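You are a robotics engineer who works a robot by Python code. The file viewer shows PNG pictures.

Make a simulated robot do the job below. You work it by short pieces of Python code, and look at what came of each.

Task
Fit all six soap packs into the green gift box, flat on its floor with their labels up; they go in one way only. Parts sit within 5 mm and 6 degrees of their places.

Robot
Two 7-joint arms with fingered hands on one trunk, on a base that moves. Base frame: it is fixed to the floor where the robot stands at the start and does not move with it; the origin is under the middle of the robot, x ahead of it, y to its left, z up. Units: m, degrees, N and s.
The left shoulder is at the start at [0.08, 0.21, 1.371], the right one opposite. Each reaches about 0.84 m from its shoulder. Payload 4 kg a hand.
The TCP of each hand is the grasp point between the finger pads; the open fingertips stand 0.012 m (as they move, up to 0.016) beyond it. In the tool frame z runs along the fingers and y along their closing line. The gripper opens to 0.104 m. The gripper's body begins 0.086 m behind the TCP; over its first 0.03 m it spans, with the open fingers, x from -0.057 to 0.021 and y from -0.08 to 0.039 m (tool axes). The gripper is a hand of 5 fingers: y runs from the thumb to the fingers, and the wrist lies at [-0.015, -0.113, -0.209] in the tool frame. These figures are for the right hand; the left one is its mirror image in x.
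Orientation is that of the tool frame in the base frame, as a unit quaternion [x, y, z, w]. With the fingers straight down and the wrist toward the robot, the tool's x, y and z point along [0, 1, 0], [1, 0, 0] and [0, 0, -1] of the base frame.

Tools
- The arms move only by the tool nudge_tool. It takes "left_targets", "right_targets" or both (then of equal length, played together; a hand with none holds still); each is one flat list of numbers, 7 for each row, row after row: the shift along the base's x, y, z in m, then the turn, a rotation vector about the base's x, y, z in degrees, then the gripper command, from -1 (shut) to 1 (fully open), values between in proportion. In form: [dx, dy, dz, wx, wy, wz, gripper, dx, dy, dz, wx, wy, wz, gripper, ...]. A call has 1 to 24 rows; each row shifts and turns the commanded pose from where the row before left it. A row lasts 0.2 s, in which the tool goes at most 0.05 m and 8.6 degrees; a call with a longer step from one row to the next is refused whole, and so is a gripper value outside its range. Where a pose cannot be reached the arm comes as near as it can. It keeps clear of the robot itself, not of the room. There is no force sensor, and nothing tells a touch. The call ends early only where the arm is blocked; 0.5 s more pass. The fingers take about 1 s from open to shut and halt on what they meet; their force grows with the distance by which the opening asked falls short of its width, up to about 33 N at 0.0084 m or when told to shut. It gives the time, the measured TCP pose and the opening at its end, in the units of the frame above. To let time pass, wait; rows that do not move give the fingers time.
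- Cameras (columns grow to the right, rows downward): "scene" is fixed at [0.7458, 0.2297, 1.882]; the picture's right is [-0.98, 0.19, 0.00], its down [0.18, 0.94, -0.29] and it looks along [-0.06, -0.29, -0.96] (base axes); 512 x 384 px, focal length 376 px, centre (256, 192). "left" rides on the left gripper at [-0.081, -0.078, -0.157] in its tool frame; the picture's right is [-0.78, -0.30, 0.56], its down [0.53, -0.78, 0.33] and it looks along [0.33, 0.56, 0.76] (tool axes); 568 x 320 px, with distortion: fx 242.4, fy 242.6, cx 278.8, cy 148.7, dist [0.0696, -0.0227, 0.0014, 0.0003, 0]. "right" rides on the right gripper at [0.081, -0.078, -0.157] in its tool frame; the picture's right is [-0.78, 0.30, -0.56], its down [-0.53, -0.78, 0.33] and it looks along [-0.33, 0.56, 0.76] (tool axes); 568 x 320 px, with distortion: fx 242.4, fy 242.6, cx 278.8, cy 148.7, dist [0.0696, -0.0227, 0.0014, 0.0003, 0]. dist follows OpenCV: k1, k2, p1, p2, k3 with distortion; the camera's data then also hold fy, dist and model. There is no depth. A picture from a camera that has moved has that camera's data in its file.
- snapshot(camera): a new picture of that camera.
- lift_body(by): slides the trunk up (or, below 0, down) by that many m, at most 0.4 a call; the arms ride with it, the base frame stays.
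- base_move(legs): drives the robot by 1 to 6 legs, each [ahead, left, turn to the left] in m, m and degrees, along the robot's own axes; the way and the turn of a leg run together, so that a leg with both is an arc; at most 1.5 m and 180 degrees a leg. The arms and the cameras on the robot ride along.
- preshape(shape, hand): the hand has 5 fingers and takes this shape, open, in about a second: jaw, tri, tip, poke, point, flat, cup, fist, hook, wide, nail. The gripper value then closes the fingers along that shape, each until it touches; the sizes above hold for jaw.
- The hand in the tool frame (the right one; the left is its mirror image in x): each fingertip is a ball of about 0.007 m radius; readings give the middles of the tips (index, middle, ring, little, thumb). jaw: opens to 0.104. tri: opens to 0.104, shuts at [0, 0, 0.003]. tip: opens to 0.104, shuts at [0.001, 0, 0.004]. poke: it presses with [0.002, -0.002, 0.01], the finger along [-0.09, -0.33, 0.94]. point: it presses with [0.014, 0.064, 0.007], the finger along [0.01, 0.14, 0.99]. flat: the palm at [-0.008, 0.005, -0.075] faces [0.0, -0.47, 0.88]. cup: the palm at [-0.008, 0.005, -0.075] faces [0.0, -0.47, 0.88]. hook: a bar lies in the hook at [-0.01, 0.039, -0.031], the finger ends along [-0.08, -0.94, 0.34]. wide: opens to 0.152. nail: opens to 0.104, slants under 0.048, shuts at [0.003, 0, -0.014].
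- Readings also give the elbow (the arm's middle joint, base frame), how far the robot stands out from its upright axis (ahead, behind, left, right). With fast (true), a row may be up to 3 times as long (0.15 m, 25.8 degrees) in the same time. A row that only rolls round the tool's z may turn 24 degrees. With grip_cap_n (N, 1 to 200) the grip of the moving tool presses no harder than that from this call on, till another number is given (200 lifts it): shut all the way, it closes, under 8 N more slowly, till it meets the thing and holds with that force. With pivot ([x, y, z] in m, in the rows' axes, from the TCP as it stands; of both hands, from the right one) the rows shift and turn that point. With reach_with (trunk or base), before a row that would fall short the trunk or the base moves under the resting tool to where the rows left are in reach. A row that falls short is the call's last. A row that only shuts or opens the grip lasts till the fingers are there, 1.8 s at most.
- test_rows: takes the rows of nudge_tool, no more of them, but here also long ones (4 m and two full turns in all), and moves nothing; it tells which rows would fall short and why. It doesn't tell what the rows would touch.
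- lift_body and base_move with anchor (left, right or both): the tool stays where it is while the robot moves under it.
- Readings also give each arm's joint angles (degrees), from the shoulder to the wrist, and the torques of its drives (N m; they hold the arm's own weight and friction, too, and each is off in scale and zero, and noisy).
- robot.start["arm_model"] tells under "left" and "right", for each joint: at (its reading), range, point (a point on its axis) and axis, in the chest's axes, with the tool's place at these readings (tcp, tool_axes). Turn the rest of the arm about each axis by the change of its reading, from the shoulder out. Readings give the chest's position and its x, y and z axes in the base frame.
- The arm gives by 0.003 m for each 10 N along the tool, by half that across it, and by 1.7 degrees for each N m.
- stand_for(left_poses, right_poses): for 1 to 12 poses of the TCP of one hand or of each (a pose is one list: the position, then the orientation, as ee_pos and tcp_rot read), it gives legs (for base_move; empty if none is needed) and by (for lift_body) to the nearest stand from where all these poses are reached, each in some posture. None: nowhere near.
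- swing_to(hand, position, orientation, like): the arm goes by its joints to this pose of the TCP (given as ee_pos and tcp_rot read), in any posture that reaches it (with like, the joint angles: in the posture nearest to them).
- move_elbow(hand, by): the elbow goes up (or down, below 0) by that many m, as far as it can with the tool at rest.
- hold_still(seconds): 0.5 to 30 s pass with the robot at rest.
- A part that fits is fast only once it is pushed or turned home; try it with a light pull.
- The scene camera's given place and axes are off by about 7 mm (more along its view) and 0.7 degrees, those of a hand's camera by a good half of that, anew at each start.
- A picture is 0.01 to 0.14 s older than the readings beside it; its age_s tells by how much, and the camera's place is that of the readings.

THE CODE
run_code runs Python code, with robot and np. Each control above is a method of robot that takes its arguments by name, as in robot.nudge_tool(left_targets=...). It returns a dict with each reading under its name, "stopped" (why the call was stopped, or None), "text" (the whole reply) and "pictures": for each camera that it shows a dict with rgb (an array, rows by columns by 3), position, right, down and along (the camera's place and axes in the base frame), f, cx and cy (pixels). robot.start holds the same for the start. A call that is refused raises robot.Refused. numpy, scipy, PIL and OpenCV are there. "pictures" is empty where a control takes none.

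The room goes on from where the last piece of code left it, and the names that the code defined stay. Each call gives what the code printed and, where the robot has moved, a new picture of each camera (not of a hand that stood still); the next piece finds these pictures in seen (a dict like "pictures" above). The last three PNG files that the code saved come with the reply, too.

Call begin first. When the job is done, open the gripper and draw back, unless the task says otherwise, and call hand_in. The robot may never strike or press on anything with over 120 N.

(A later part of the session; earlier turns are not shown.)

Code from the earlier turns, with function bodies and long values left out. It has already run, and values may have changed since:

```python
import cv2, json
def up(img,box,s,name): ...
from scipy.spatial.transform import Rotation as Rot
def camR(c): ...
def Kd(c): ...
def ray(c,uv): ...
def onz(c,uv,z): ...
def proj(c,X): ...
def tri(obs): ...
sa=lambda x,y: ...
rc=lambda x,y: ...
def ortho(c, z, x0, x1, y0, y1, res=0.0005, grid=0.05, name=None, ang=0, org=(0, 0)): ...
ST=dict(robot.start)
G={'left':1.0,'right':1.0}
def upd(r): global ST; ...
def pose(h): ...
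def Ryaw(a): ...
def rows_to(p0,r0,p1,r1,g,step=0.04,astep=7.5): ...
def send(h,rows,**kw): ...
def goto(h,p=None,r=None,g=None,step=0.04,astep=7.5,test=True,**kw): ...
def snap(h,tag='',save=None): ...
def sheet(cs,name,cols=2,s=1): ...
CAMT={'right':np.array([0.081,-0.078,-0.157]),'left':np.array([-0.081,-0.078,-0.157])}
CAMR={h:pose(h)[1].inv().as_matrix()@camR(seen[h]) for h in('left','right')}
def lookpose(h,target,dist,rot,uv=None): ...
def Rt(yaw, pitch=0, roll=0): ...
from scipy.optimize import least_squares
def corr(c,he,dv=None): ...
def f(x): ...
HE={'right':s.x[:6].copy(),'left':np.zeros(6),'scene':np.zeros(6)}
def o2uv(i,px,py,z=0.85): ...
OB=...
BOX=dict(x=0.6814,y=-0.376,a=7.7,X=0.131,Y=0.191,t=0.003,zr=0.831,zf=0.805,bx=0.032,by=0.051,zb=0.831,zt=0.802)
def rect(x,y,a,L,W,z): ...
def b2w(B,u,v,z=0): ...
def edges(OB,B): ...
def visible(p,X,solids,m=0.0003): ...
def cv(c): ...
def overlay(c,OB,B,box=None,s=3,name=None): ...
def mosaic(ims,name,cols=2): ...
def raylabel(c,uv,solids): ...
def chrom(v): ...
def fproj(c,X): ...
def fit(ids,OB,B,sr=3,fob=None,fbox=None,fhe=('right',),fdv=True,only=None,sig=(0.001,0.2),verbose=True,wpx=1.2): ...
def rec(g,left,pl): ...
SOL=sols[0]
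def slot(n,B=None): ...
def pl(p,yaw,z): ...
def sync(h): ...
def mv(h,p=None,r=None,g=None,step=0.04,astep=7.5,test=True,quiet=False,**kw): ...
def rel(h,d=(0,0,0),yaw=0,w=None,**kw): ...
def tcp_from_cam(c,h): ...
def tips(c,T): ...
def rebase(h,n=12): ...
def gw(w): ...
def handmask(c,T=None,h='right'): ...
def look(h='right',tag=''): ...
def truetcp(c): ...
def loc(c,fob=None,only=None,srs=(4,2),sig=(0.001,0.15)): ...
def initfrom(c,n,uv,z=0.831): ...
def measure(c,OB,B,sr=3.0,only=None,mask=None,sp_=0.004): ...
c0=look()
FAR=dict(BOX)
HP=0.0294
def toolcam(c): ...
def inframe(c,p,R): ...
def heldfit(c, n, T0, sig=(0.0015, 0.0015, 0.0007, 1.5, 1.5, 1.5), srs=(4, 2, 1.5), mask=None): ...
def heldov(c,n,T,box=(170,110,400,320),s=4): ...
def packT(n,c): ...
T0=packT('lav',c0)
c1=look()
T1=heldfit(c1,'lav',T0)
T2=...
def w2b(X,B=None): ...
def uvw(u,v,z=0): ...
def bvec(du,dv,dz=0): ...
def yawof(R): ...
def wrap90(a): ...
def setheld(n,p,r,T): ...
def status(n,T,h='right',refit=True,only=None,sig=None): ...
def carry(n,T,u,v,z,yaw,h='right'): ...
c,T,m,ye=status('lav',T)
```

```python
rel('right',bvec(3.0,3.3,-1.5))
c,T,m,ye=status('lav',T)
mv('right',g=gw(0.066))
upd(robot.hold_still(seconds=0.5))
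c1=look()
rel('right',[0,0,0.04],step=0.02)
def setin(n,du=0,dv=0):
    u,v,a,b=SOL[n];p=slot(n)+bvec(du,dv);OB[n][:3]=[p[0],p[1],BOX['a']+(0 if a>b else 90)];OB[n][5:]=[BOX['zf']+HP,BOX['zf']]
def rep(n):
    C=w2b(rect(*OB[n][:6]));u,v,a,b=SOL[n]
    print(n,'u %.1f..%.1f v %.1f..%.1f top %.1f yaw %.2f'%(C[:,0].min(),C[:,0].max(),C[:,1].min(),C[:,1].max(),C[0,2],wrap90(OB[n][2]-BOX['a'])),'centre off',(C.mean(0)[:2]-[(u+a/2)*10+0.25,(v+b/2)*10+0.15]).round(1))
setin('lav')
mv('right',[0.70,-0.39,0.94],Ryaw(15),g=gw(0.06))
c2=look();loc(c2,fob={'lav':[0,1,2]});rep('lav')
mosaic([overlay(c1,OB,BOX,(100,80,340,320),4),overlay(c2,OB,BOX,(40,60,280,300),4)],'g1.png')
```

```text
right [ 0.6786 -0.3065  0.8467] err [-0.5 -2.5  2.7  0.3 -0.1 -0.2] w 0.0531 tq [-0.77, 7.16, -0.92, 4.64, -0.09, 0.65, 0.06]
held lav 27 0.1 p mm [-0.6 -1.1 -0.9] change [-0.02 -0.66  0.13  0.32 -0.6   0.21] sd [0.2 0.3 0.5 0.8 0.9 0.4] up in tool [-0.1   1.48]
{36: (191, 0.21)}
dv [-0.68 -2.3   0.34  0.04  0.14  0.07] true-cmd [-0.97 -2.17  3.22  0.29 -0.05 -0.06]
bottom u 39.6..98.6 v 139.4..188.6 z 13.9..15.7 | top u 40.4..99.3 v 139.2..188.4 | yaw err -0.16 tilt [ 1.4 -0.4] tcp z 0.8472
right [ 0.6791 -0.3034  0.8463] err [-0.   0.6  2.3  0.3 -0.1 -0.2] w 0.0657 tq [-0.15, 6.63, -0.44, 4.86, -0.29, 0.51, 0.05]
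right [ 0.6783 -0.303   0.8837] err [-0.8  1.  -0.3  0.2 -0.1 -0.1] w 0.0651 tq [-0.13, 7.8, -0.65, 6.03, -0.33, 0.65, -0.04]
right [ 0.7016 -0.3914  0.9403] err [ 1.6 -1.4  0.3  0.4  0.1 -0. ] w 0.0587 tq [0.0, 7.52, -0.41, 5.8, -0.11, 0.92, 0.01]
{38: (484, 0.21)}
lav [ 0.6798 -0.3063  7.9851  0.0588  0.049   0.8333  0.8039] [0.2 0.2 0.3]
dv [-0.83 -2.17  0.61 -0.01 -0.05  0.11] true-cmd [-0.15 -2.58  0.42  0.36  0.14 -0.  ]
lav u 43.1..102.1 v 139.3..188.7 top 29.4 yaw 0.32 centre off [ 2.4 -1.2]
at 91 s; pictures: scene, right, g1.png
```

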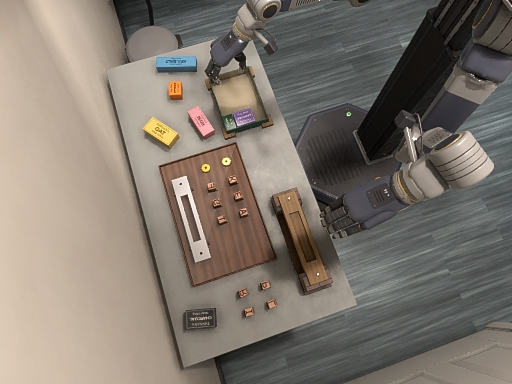

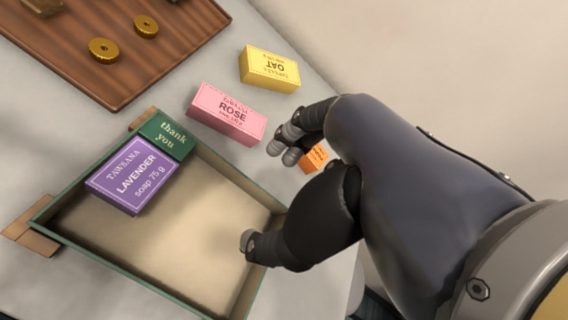

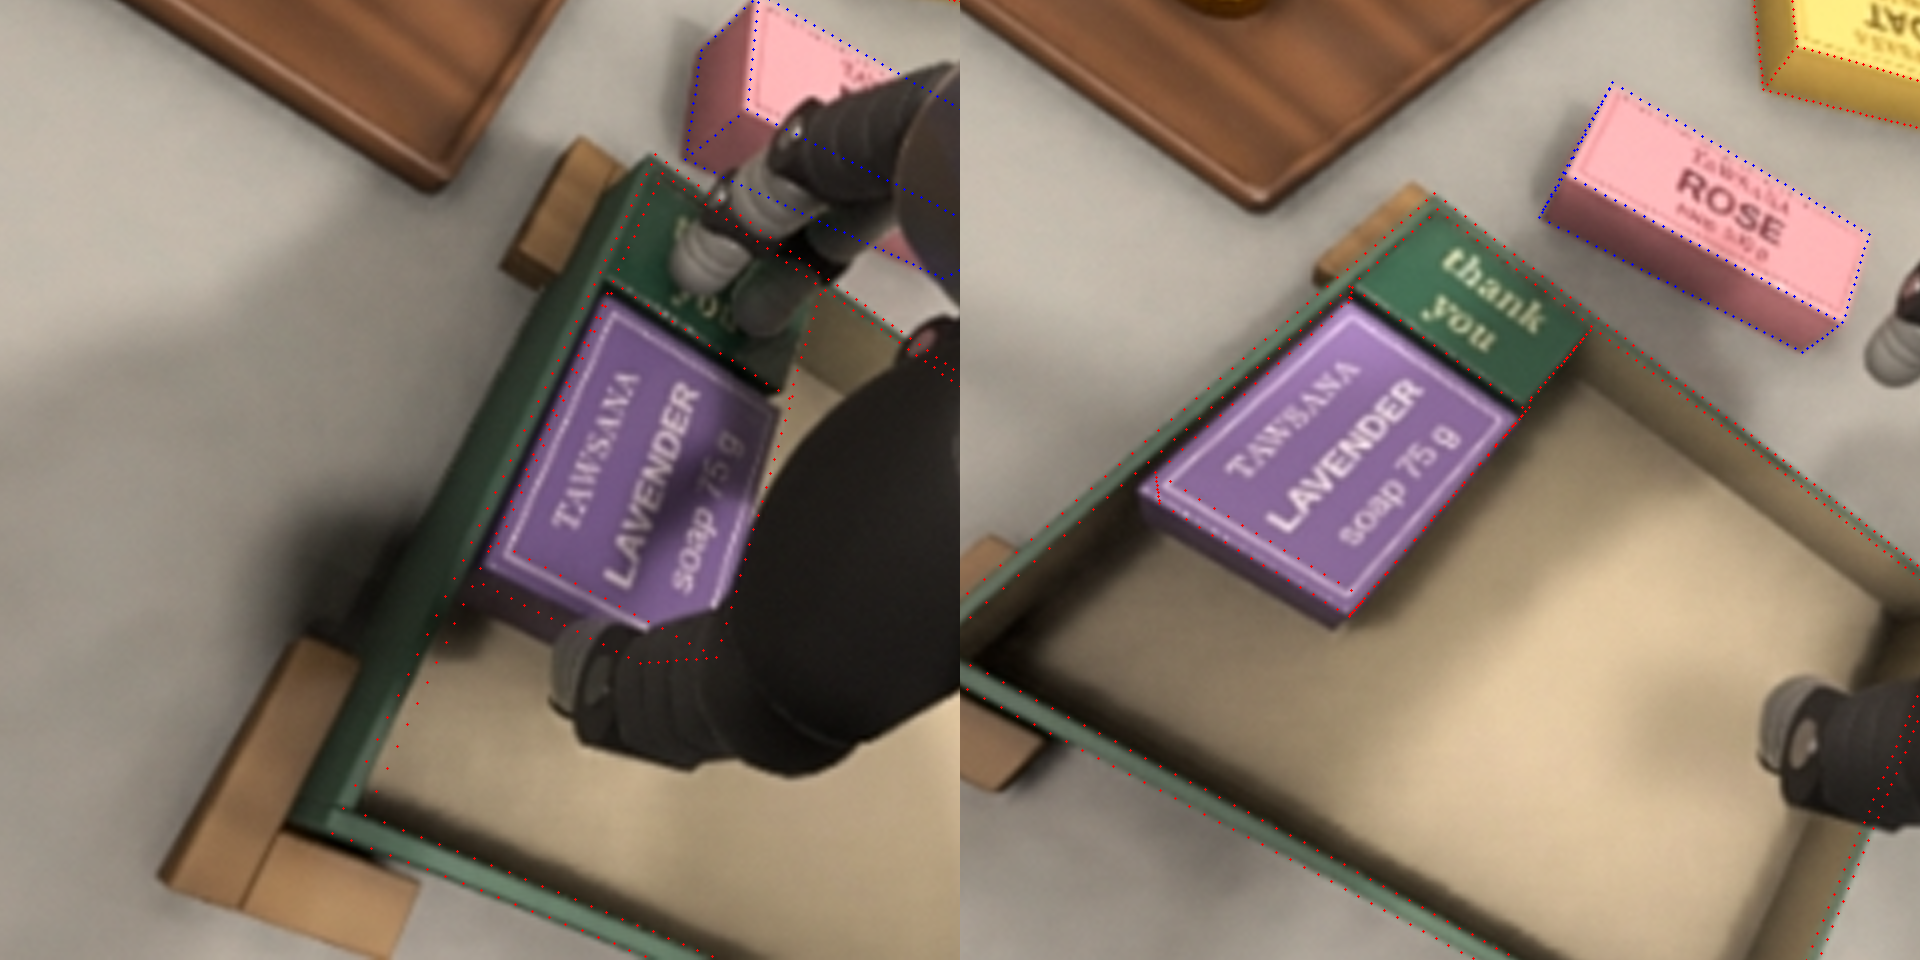

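```python
mv('right',[0.735,-0.40,0.95],Ryaw(40))
c3=look()
setin('lav',-0.5,0)
for sr in(3,2,1.5): fit([c2['id'],c3['id']],OB,BOX,sr,fob={'lav':[0,1,2,5]},fbox=['x','y','a','bx','by','zb'],fhe=(),sig=(0.001,0.1),verbose=sr==1.5)
rep('lav')
mosaic([overlay(c2,OB,BOX,(20,80,220,280),5),overlay(c3,OB,BOX,(20,40,220,240),5)],'g1.png')
```

```text
right [ 0.736  -0.4013  0.9495] err [ 1.  -1.3 -0.5  0.1  0.2 -0.1] w 0.0588 tq [-0.36, 8.61, -0.86, 5.75, 0.4, 0.72, 0.04]
{38: (450, 0.08), 39: (437, 0.21)}
lav [ 0.6758 -0.3063  7.8242  0.0588  0.049   0.8353  0.8039] [0.2 0.2 0.3 0.6]
{'x': 0.6825, 'y': -0.3746, 'a': 7.5764, 'X': 0.1305, 'Y': 0.1903, 't': 0.0033, 'zr': 0.8362, 'zf': 0.8039, 'bx': -0.0152, 'by': 0.0491, 'zb': 0.8345, 'zt': 0.8015} [ 0.2  0.2  0.1 50.  50.  50. ]
lav u 38.2..97.2 v 139.1..188.4 top 31.4 yaw 0.25 centre off [-2.6 -1.4]
at 93 s; pictures: scene, right, g1.png
```

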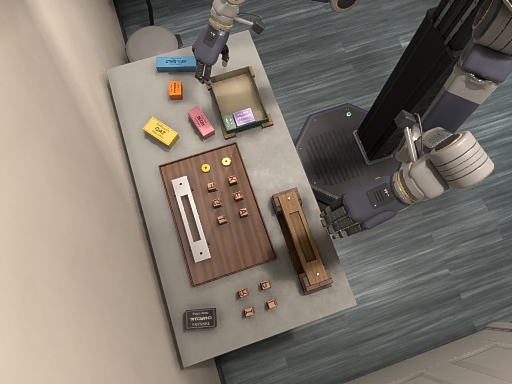

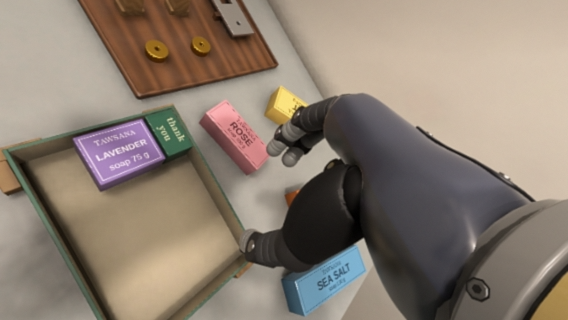

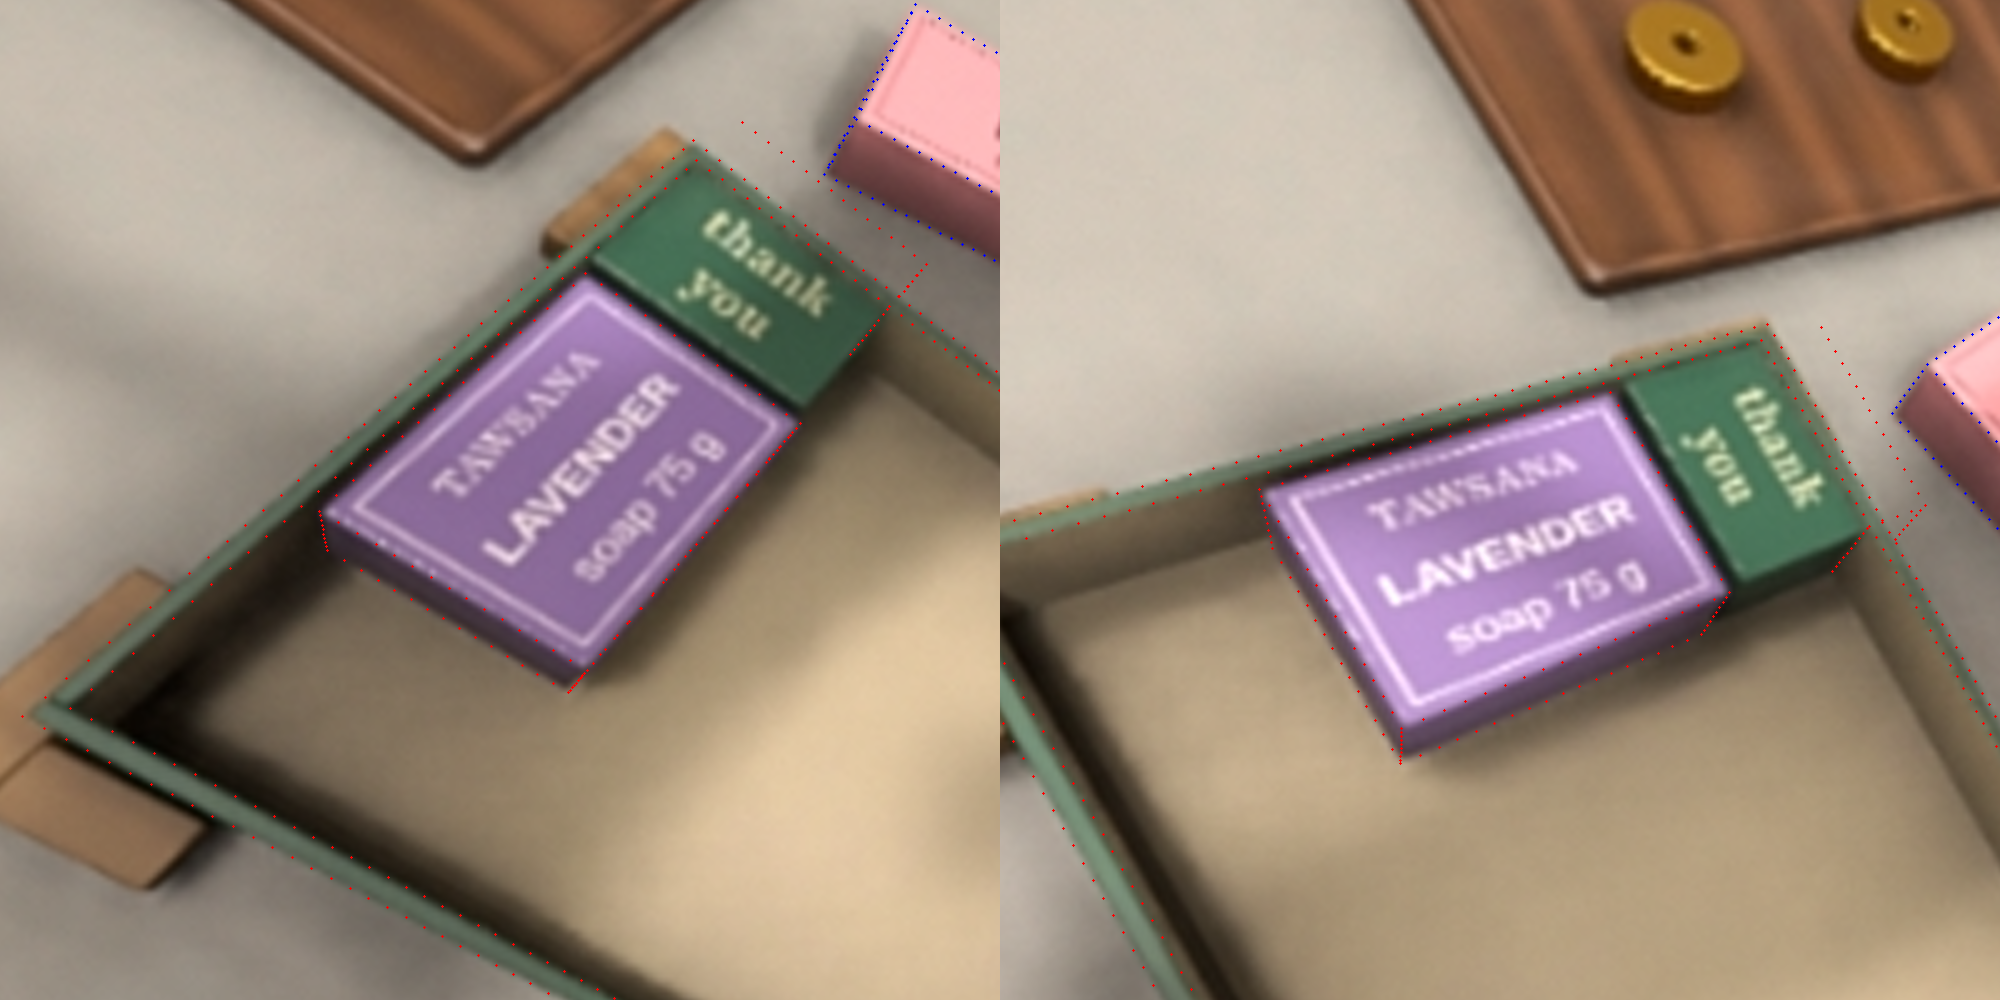

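```python
BOX.update(bx=0.0298,by=0.0495,zb=0.8339);OB['lav'][5]=0.8335
def showm(c,box,s=5,sr=3,only=None):
    im=overlay(c,OB,BOX,None,s)
    for m in measure(c,OB,BOX,sr,only): cv2.circle(im,tuple(int(round((q+.5)*s-.5)) for q in m[2]),2,(0,255,255),-1)
    return im[box[1]*s:box[3]*s,box[0]*s:box[2]*s]
def resid(c,sr=3):
    E=edges(OB,BOX)[0];cc=cv(c);d={}
    for k,t,u,nn in measure(c,OB,BOX,sr):
        a,b=E[k];d.setdefault(k,[]).append(float((u-proj(cc,a+(b-a)*t)[0])@nn))
    print(c['id'],{'%s%s%d'%k:(len(v),round(float(np.median(v)),2)) for k,v in d.items() if len(v)>3})
resid(c2);resid(c3)
mosaic([showm(c2,(20,100,220,300)),showm(c3,(0,90,200,290))],'g1.png')
```

```text
38 {'pinkt0': (24, 0.02), 'pinkv1': (4, 0.11), 'pinkt2': (24, 0.0), 'pinkb2': (24, -0.01), 'pinkv2': (4, 0.09), 'pinkt3': (9, 0.01), 'pinkv3': (7, 0.31), 'yellowt0': (24, 0.09), 'yellowt1': (11, 0.11), 'yellowb1': (12, 0.01), 'yellowv1': (6, -0.51), 'yellowt2': (24, 0.07), 'yellowb2': (24, 0.02), 'yellowt3': (12, 0.23), 'yellowv3': (7, 0.48), 'lavt0': (14, 0.49), 'lavt1': (12, -0.24), 'lavt2': (14, 0.02), 'lavb2': (14, 0.01), 'lavt3': (12, 0.78), 'lavv3': (7, 0.02), 'boxi0': (16, -0.28), 'boxo0': (22, -0.04), 'boxi1': (25, 0.17), 'boxo1': (24, -0.06), 'boxi2': (8, -0.28), 'boxo2': (7, 0.11), 'boxi3': (22, -0.3), 'boxo3': (31, 0.33), 'blkt1': (12, 0.19), 'blkt2': (7, -0.08), 'blkb2': (4, -0.31), 'blkv3': (6, 0.35)}
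39 {'orangev0': (5, 0.05), 'orangeb3': (4, -0.01), 'pinkt0': (19, -0.03), 'pinkt1': (9, 0.5), 'pinkt2': (24, 0.0), 'pinkb2': (24, -0.02), 'pinkv2': (7, -0.25), 'pinkt3': (5, -0.04), 'pinkv3': (7, 0.46), 'yellowt0': (11, 0.29), 'yellowt1': (10, 0.29), 'yellowb1': (11, 0.02), 'yellowv1': (5, -0.29), 'bluet0': (16, -0.23), 'blueb0': (6, 0.33), 'bluet1': (9, 0.17), 'blueb1': (9, -0.19), 'bluet2': (32, 0.04), 'bluev2': (5, 0.72), 'bluet3': (8, -0.03), 'lavt0': (14, 0.72), 'lavt1': (11, 0.01), 'lavt2': (14, -0.01), 'lavb2': (11, -0.29), 'lavt3': (12, 0.77), 'boxi0': (16, -0.34), 'boxo0': (22, -0.01), 'boxi1': (23, 0.27), 'boxo1': (23, -0.51), 'boxi2': (11, -0.21), 'boxo2': (11, -0.15), 'boxi3': (18, -0.23), 'boxo3': (26, 0.19), 'blkt1': (12, 0.06), 'blkt2': (6, -0.09), 'blkb2': (6, 0.02)}
at 93 s; pictures: g1.png
```

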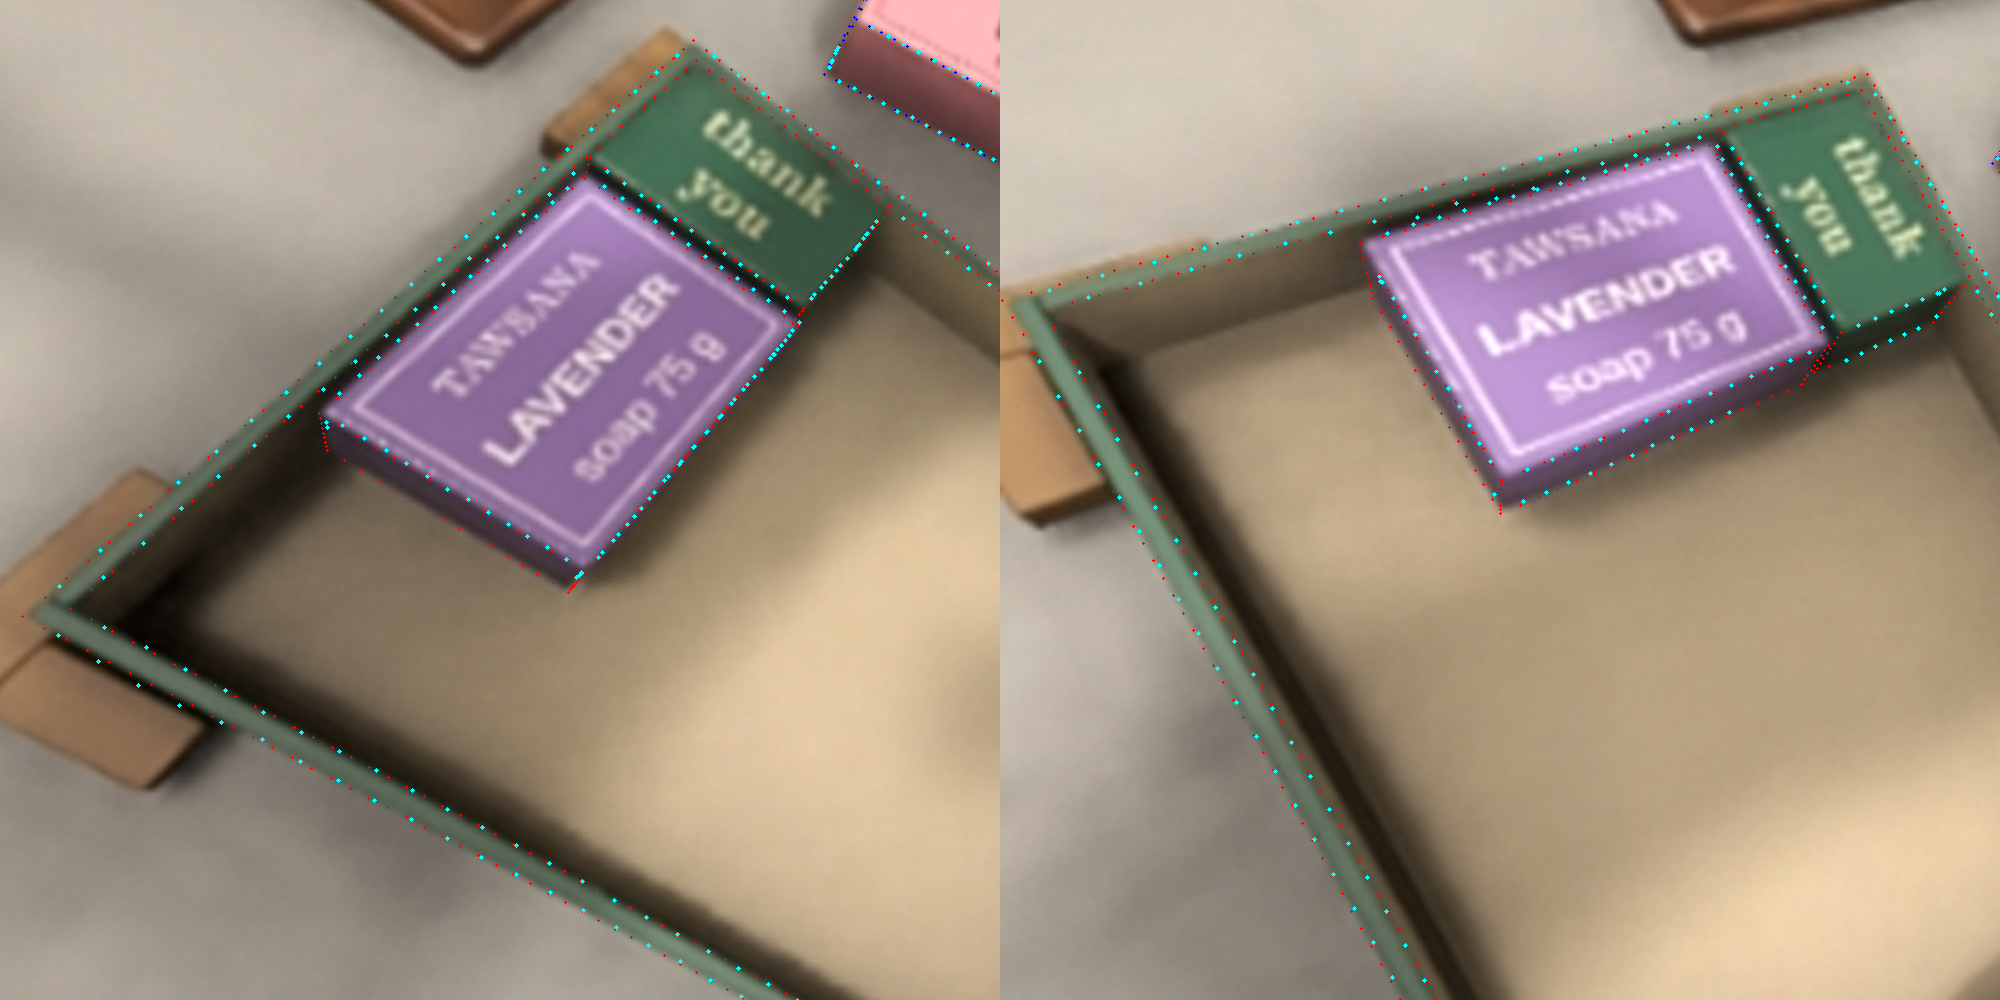

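```python
BOX.update(zf=0.8053,zb=0.8350);OB['lav'][5:]=[0.8347,0.8053]
r=upd(robot.preshape(shape='poke',hand='right'));print(r['right_fingertips'],r['right_gripper_width'])
c=snap('right')
r=mv('right',g=-1);print(r['right_fingertips'],r['right_gripper_width'])
c1=snap('right')
mosaic([cv2.resize(q['rgb'][60:320,180:430],None,fx=3,fy=3,interpolation=cv2.INTER_CUBIC) for q in(c,c1)],'g1.png')
```

```text
[[0.0019, 0.0048, 0.0051], [-0.0097, -0.003, -0.0432], [-0.0253, -0.0071, -0.0504], [-0.0376, -0.0089, -0.0564], [0.0112, 0.0001, -0.0393]] 0.0
right [ 0.7347 -0.4011  0.9473] err [-0.3 -1.1 -2.7  0.1  0.2 -0.1] w 0.0 tq [-0.11, 9.06, -0.71, 5.72, 0.45, 0.62, 0.02]
[[0.0022, 0.0008, 0.0031], [-0.0094, -0.0029, -0.0471], [-0.0245, -0.007, -0.0548], [-0.0367, -0.0088, -0.061], [0.0063, -0.003, -0.0414]] 0.0
at 95 s; pictures: scene, right, g1.png
```

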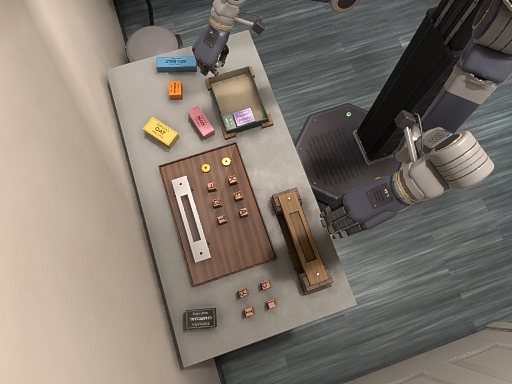

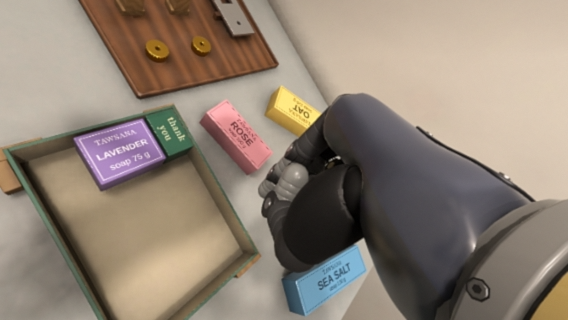

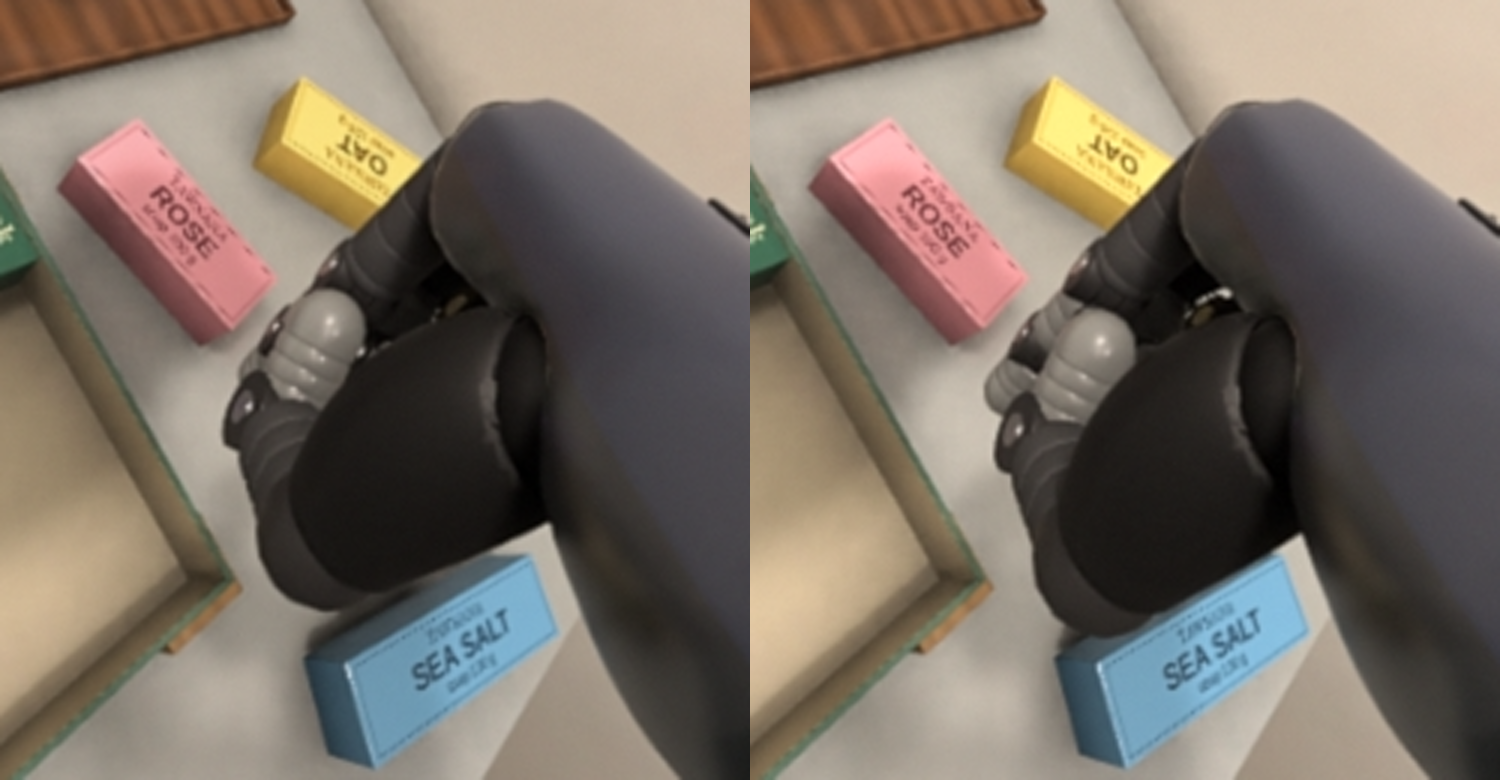

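```python
pm=np.zeros((320,568),'u1')
cv2.fillPoly(pm,[np.array([(255,185),(268,165),(288,142),(325,108),(335,92),(375,92),(420,122),(520,178),(545,198),(568,195),(568,320),(385,320),(362,242),(320,268),(295,275),(275,260),(272,235),(260,212)])],1)
pm=cv2.dilate(pm,np.ones((7,7),'u1'))
def lookp(): 
    c=look();c['mask']=pm;return c
def tipuv(c):
    p,r=truetcp(c);return w2b(p+r.apply(ST['right_fingertips'][0]))[0].round(1)
def tipto(u,v,z,yaw=7.6,pitch=0,**kw):
    r=Rt(yaw,pitch);return mv('right',uvw(u,v,z)-r.apply([0.002,0.001,0.003])+np.array([0,0.001,-0.001]),r,**kw)
tipto(23,163,0.88)
tipto(23,163,0.829,step=0.015)
c=lookp();loc(c,fob={'lav':[0,1,2]});rep('lav');print(tipuv(c))
ims=[overlay(c,OB,BOX,(180,60,340,260),4)]
for du in(6,2,1.5):
    rel('right',bvec(du,0),step=0.003)
    c=lookp();loc(c,fob={'lav':[0,1,2]});rep('lav');print(tipuv(c))
    ims.append(overlay(c,OB,BOX,(180,60,340,260),4))
mosaic(ims[1:],'g1.png',3)
```

```text
right [ 0.6318 -0.3145  0.8818] err [ 0.9 -0.4 -0.2  0.2  0.2 -0.2] w 0.0 tq [0.27, 6.36, -0.18, 6.19, -0.39, 0.55, -0.04]
right [ 0.6305 -0.3136  0.8312] err [-0.4  0.5  0.2  0.2  0.2 -0.2] w 0.0 tq [-0.28, 5.73, -0.43, 6.33, -0.47, 0.57, -0.01]
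{42: (230, 0.22)}
lav [ 0.6761 -0.3052  7.5554  0.0588  0.049   0.8347  0.8053] [ 6.8 49.5  2. ]
dv [ 0.98 -0.31  0.02  0.04  0.08 -0.02] true-cmd [ 0.18  0.3   0.36  0.37  0.18 -0.2 ]
lav u 38.7..97.5 v 140.3..189.3 top 29.4 yaw -0.02 centre off [-2.1 -0.3]
[ 23.1 164.5  23. ]
right [ 0.6376 -0.313   0.831 ] err [ 0.7  0.3  0.   0.3  0.2 -0.1] w 0.0 tq [0.43, 6.54, -0.02, 5.69, -0.54, 0.73, -0.03]
{43: (247, 0.23)}
lav [ 0.6793 -0.3051  7.5261  0.0588  0.049   0.8347  0.8053] [0.4 0.3 0.7]
dv [ 1.37 -0.64  0.38  0.06 -0.   -0.08] true-cmd [ 0.27 -0.08 -0.22  0.35  0.08 -0.18]
lav u 41.9..100.7 v 140.0..189.0 top 29.4 yaw -0.05 centre off [ 1.1 -0.6]
[ 30.6 164.4  22.6]
right [ 0.6381 -0.3137  0.8308] err [-0.7 -0.7 -0.2  0.2  0.2 -0.2] w 0.0 tq [0.13, 7.26, -0.23, 6.37, -0.57, 0.89, 0.03]
{44: (230, 0.21)}
lav [ 0.6793 -0.3048  7.4521  0.0588  0.049   0.8347  0.8053] [ 6.4 49.6  2. ]
dv [ 0.05 -1.18  0.59  0.04 -0.04 -0.05] true-cmd [-0.4  -0.42  0.22  0.35  0.16 -0.2 ]
lav u 41.8..100.8 v 140.2..189.3 top 29.4 yaw -0.12 centre off [ 1.1 -0.4]
[ 29.8 163.3  23.3]
right [ 0.6407 -0.312   0.83  ] err [ 0.4  0.8 -1.   0.2  0.2 -0.2] w 0.0 tq [0.11, 6.88, -0.27, 6.37, -0.52, 0.75, 0.0]
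{45: (236, 0.21)}
lav [ 0.6796 -0.3053  7.9126  0.0588  0.049   0.8347  0.8053] [0.6 0.7 2. ]
dv [ 1.28 -0.54  0.59  0.04 -0.    0.05] true-cmd [ 0.04 -0.51  0.11  0.34  0.14 -0.22]
lav u 42.0..101.1 v 139.6..188.9 top 29.4 yaw 0.34 centre off [ 1.3 -0.9]
[ 30.  164.4  23. ]
at 100 s; pictures: scene, right, g1.png
```

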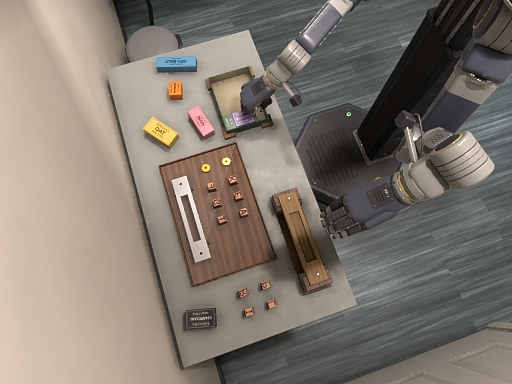

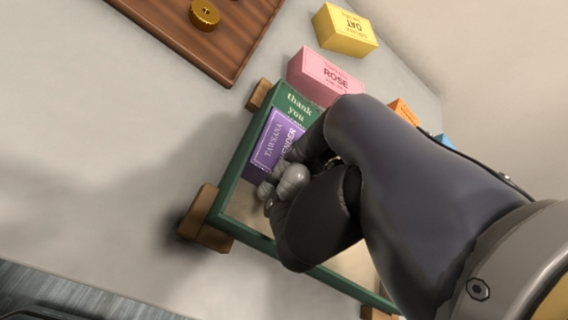

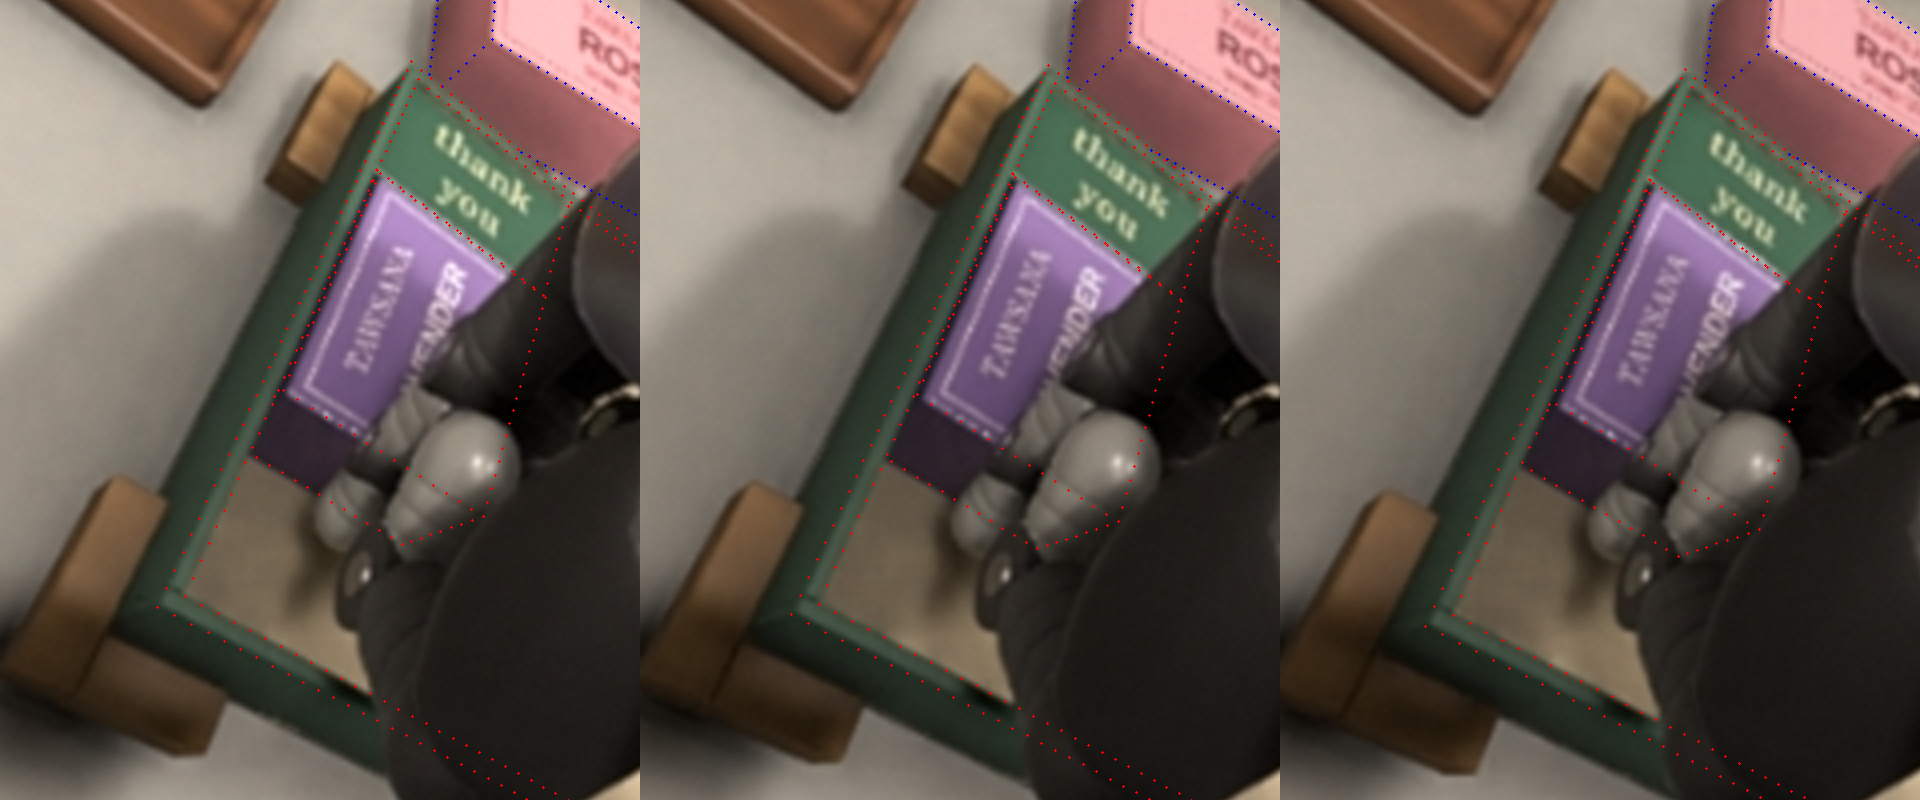

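```python
rel('right',bvec(-9,0),step=0.005)
rel('right',[0,0,0.025],step=0.015)
tipto(69,124,0.854,step=0.02)
tipto(69,124,0.829,step=0.013)
ims=[]
for dv_ in(6,2,2):
    rel('right',bvec(0,dv_),step=0.003)
    c=lookp();loc(c,fob={'lav':[0,1,2]});rep('lav');print(tipuv(c),ST['right_fingertips'][0])
    ims.append(overlay(c,OB,BOX,(160,60,320,260),4))
mosaic(ims,'g1.png',3)
```

```text
right [ 0.6311 -0.3151  0.83  ] err [-0.3 -1.1 -1.   0.2  0.2 -0.2] w 0.0 tq [-0.24, 6.04, -0.49, 6.05, -0.46, 0.59, -0.01]
right [ 0.6301 -0.3146  0.8557] err [-1.3 -0.6 -0.3  0.2  0.2 -0.1] w 0.0 tq [-0.02, 6.39, -0.46, 5.89, -0.4, 0.59, -0.03]
right [ 0.6825 -0.3449  0.8546] err [ 0.8  1.8 -1.4  0.2  0.3 -0.1] w 0.0 tq [-0.39, 6.35, -0.6, 6.4, -0.4, 0.8, 0.05]
right [ 0.6809 -0.3456  0.8318] err [-0.8  1.1  0.8  0.3  0.2 -0.1] w 0.0 tq [-0.37, 6.48, -0.61, 6.37, -0.38, 0.7, 0.04]
right [ 0.6805 -0.3402  0.8305] err [-0.4  0.5 -0.5  0.2  0.2 -0.2] w 0.0 tq [-0.27, 6.51, -0.66, 6.37, -0.33, 0.68, 0.03]
{46: (283, 0.22)}
lav [ 0.6794 -0.3054  7.6198  0.0588  0.049   0.8347  0.8053] [0.2 0.2 0.5]
dv [ 0.48 -1.2  -0.31  0.02 -0.04 -0.  ] true-cmd [-0.76  0.61 -0.43  0.29  0.22 -0.24]
lav u 41.9..100.7 v 139.7..188.7 top 29.4 yaw 0.04 centre off [ 1.1 -1. ]
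[ 68.4 132.1  21.5] [0.0024, 0.0009, 0.0038]
right [ 0.6791 -0.3393  0.83  ] err [-1.5 -0.6 -1.   0.2  0.2 -0.2] w 0.0 tq [-0.41, 7.63, -0.7, 5.96, -0.33, 0.69, 0.06]
{47: (255, 0.21)}
lav [ 0.679  -0.3036  7.4999  0.0588  0.049   0.8347  0.8053] [0.2 0.5 0.6]
dv [ 0.4  -1.58  1.08  0.06 -0.07 -0.09] true-cmd [-0.57  0.06 -0.23  0.26  0.18 -0.19]
lav u 41.8..100.6 v 141.5..190.6 top 29.4 yaw -0.08 centre off [1.  0.9]
[ 68.5 133.5  21.7] [0.0024, 0.0009, 0.0038]
right [ 0.6792 -0.3375  0.8289] err [-1.1 -0.8 -2.1  0.2  0.2 -0.2] w 0.0 tq [-0.93, 7.31, -1.23, 6.51, -0.17, 0.78, 0.1]
{48: (257, 0.23)}
lav [ 0.6787 -0.3024  7.41    0.0588  0.049   0.8347  0.8053] [0.2 0.5 0.8]
dv [ 0.71 -0.78  0.39  0.06 -0.01  0.04] true-cmd [-1.06 -0.5  -0.08  0.24  0.15 -0.22]
lav u 41.6..100.5 v 142.7..191.8 top 29.4 yaw -0.17 centre off [0.8 2.1]
[ 67.9 135.1  21.8] [0.0024, 0.0009, 0.0038]
at 105 s; pictures: scene, right, g1.png
```

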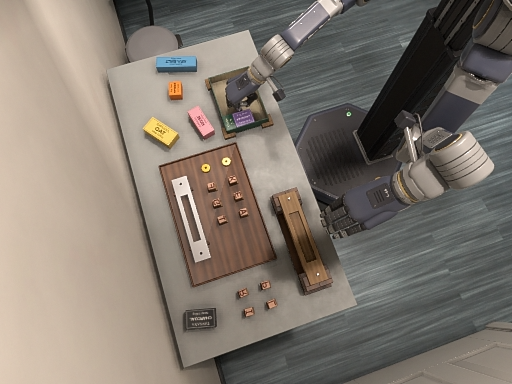

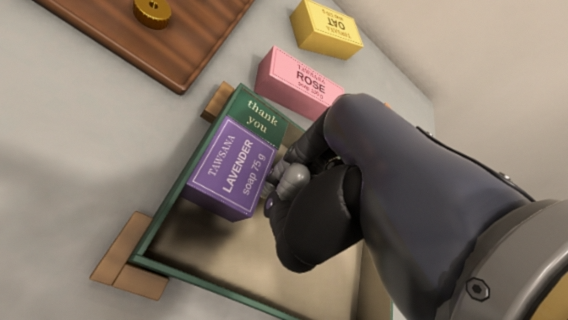

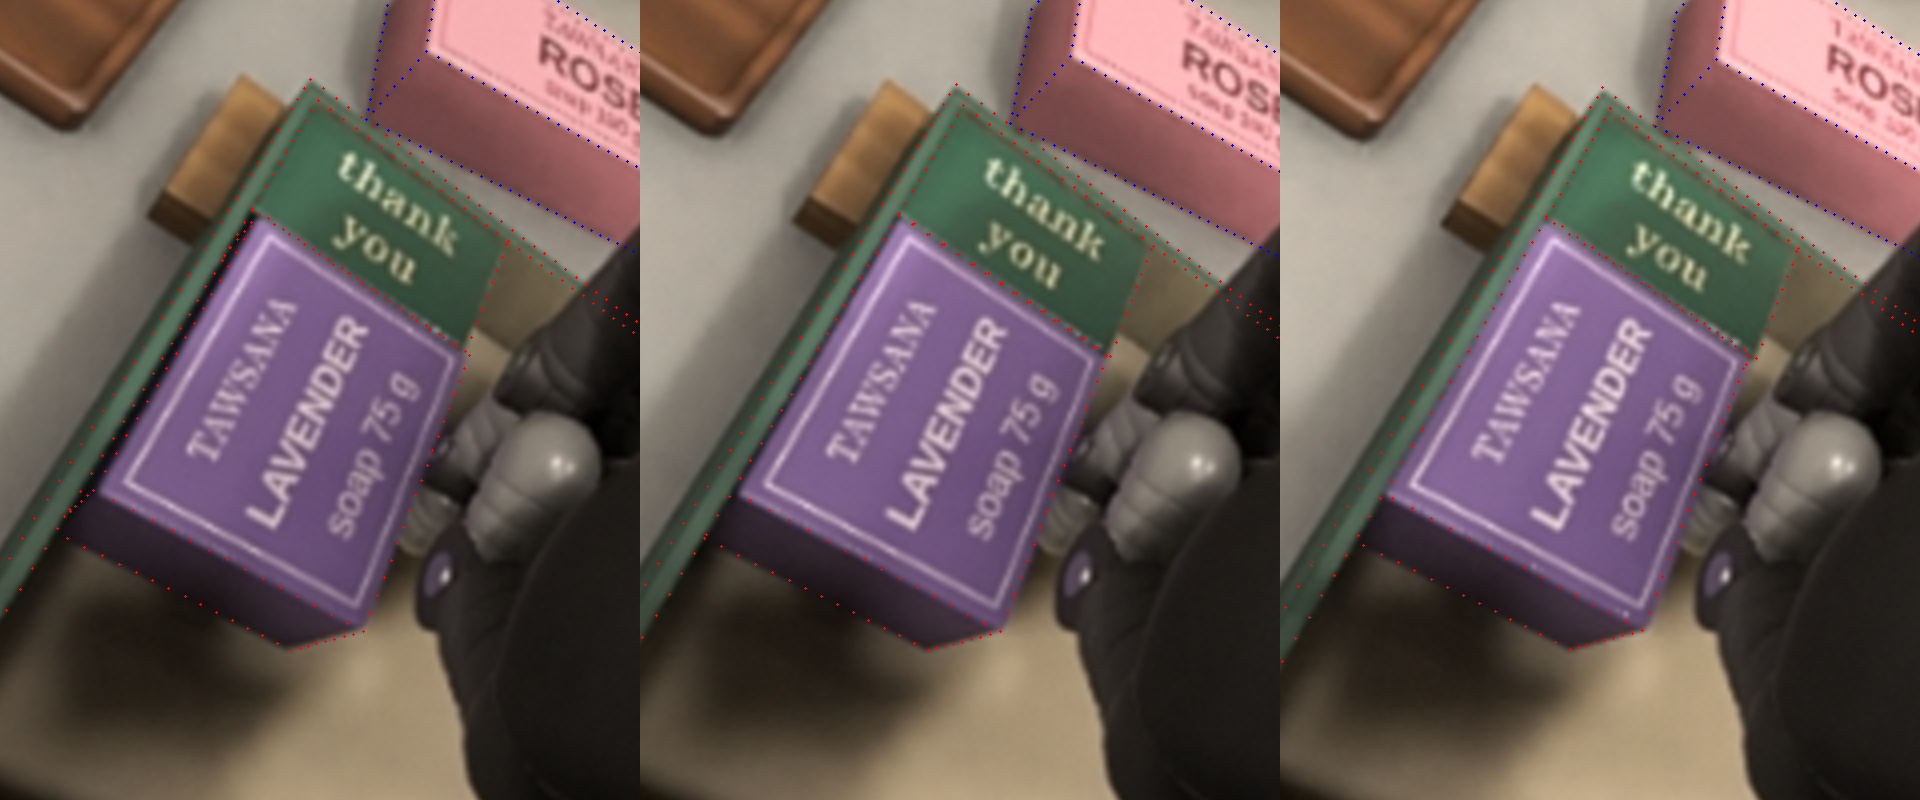

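```python
rel('right',bvec(0,-8),step=0.005)
rel('right',[0,0,0.06],step=0.02)
upd(robot.preshape(shape='tri',hand='right'));G['right']=1
mv('right',[0.70,-0.41,0.95],Ryaw(12),g=gw(0.058))
ca=look()
mv('right',[0.76,-0.39,0.94],Ryaw(35))
cb=look()
def survey(cs,fob,fbox=('x','y','a')):
    for sr in(3,2,1.5): fit([c['id'] for c in cs],OB,BOX,sr,fob=fob,fbox=list(fbox),fhe=(),sig=(0.001,0.1),verbose=sr==1.5)
survey([ca,cb],{'lav':[0,1,2,5]});rep('lav')
mosaic([overlay(ca,OB,BOX,(0,40,330,320),3),overlay(cb,OB,BOX,(0,40,330,320),3)],'g1.png')
```

```text
right [ 0.6819 -0.3437  0.8307] err [ 0.5  1.  -0.3  0.2  0.1 -0.1] w 0.0 tq [0.11, 6.65, -0.43, 5.96, -0.3, 0.77, -0.02]
right [ 0.6809 -0.3448  0.8907] err [-0.5 -0.1 -0.3  0.3  0.2 -0.2] w 0.0 tq [0.07, 7.43, -0.44, 5.77, -0.28, 0.69, -0.03]
right [ 0.6998 -0.4118  0.9496] err [-0.2 -1.8 -0.4  0.1  0.2 -0.1] w 0.0623 tq [-0.52, 7.33, -0.61, 5.64, -0.13, 0.77, 0.05]
right [ 0.7596 -0.39    0.94  ] err [-0.4  0.   0.  -0.1  0.3  0.2] w 0.0575 tq [-0.05, 9.34, -1.01, 6.15, 0.45, 0.77, 0.0]
{49: (409, 0.19), 50: (392, 0.06)}
lav [ 0.6789 -0.3036  7.8254  0.0588  0.049   0.8334  0.8053] [0.2 0.4 0.3 1.7]
{'x': 0.6825, 'y': -0.3747, 'a': 7.6607, 'X': 0.1305, 'Y': 0.1903, 't': 0.0033, 'zr': 0.8362, 'zf': 0.8053, 'bx': 0.0298, 'by': 0.0495, 'zb': 0.835, 'zt': 0.8015} [0.2 0.2 0.1]
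lav u 41.7..100.7 v 141.5..190.6 top 28.1 yaw 0.16 centre off [0.9 0.9]
at 110 s; pictures: scene, right, g1.png
```

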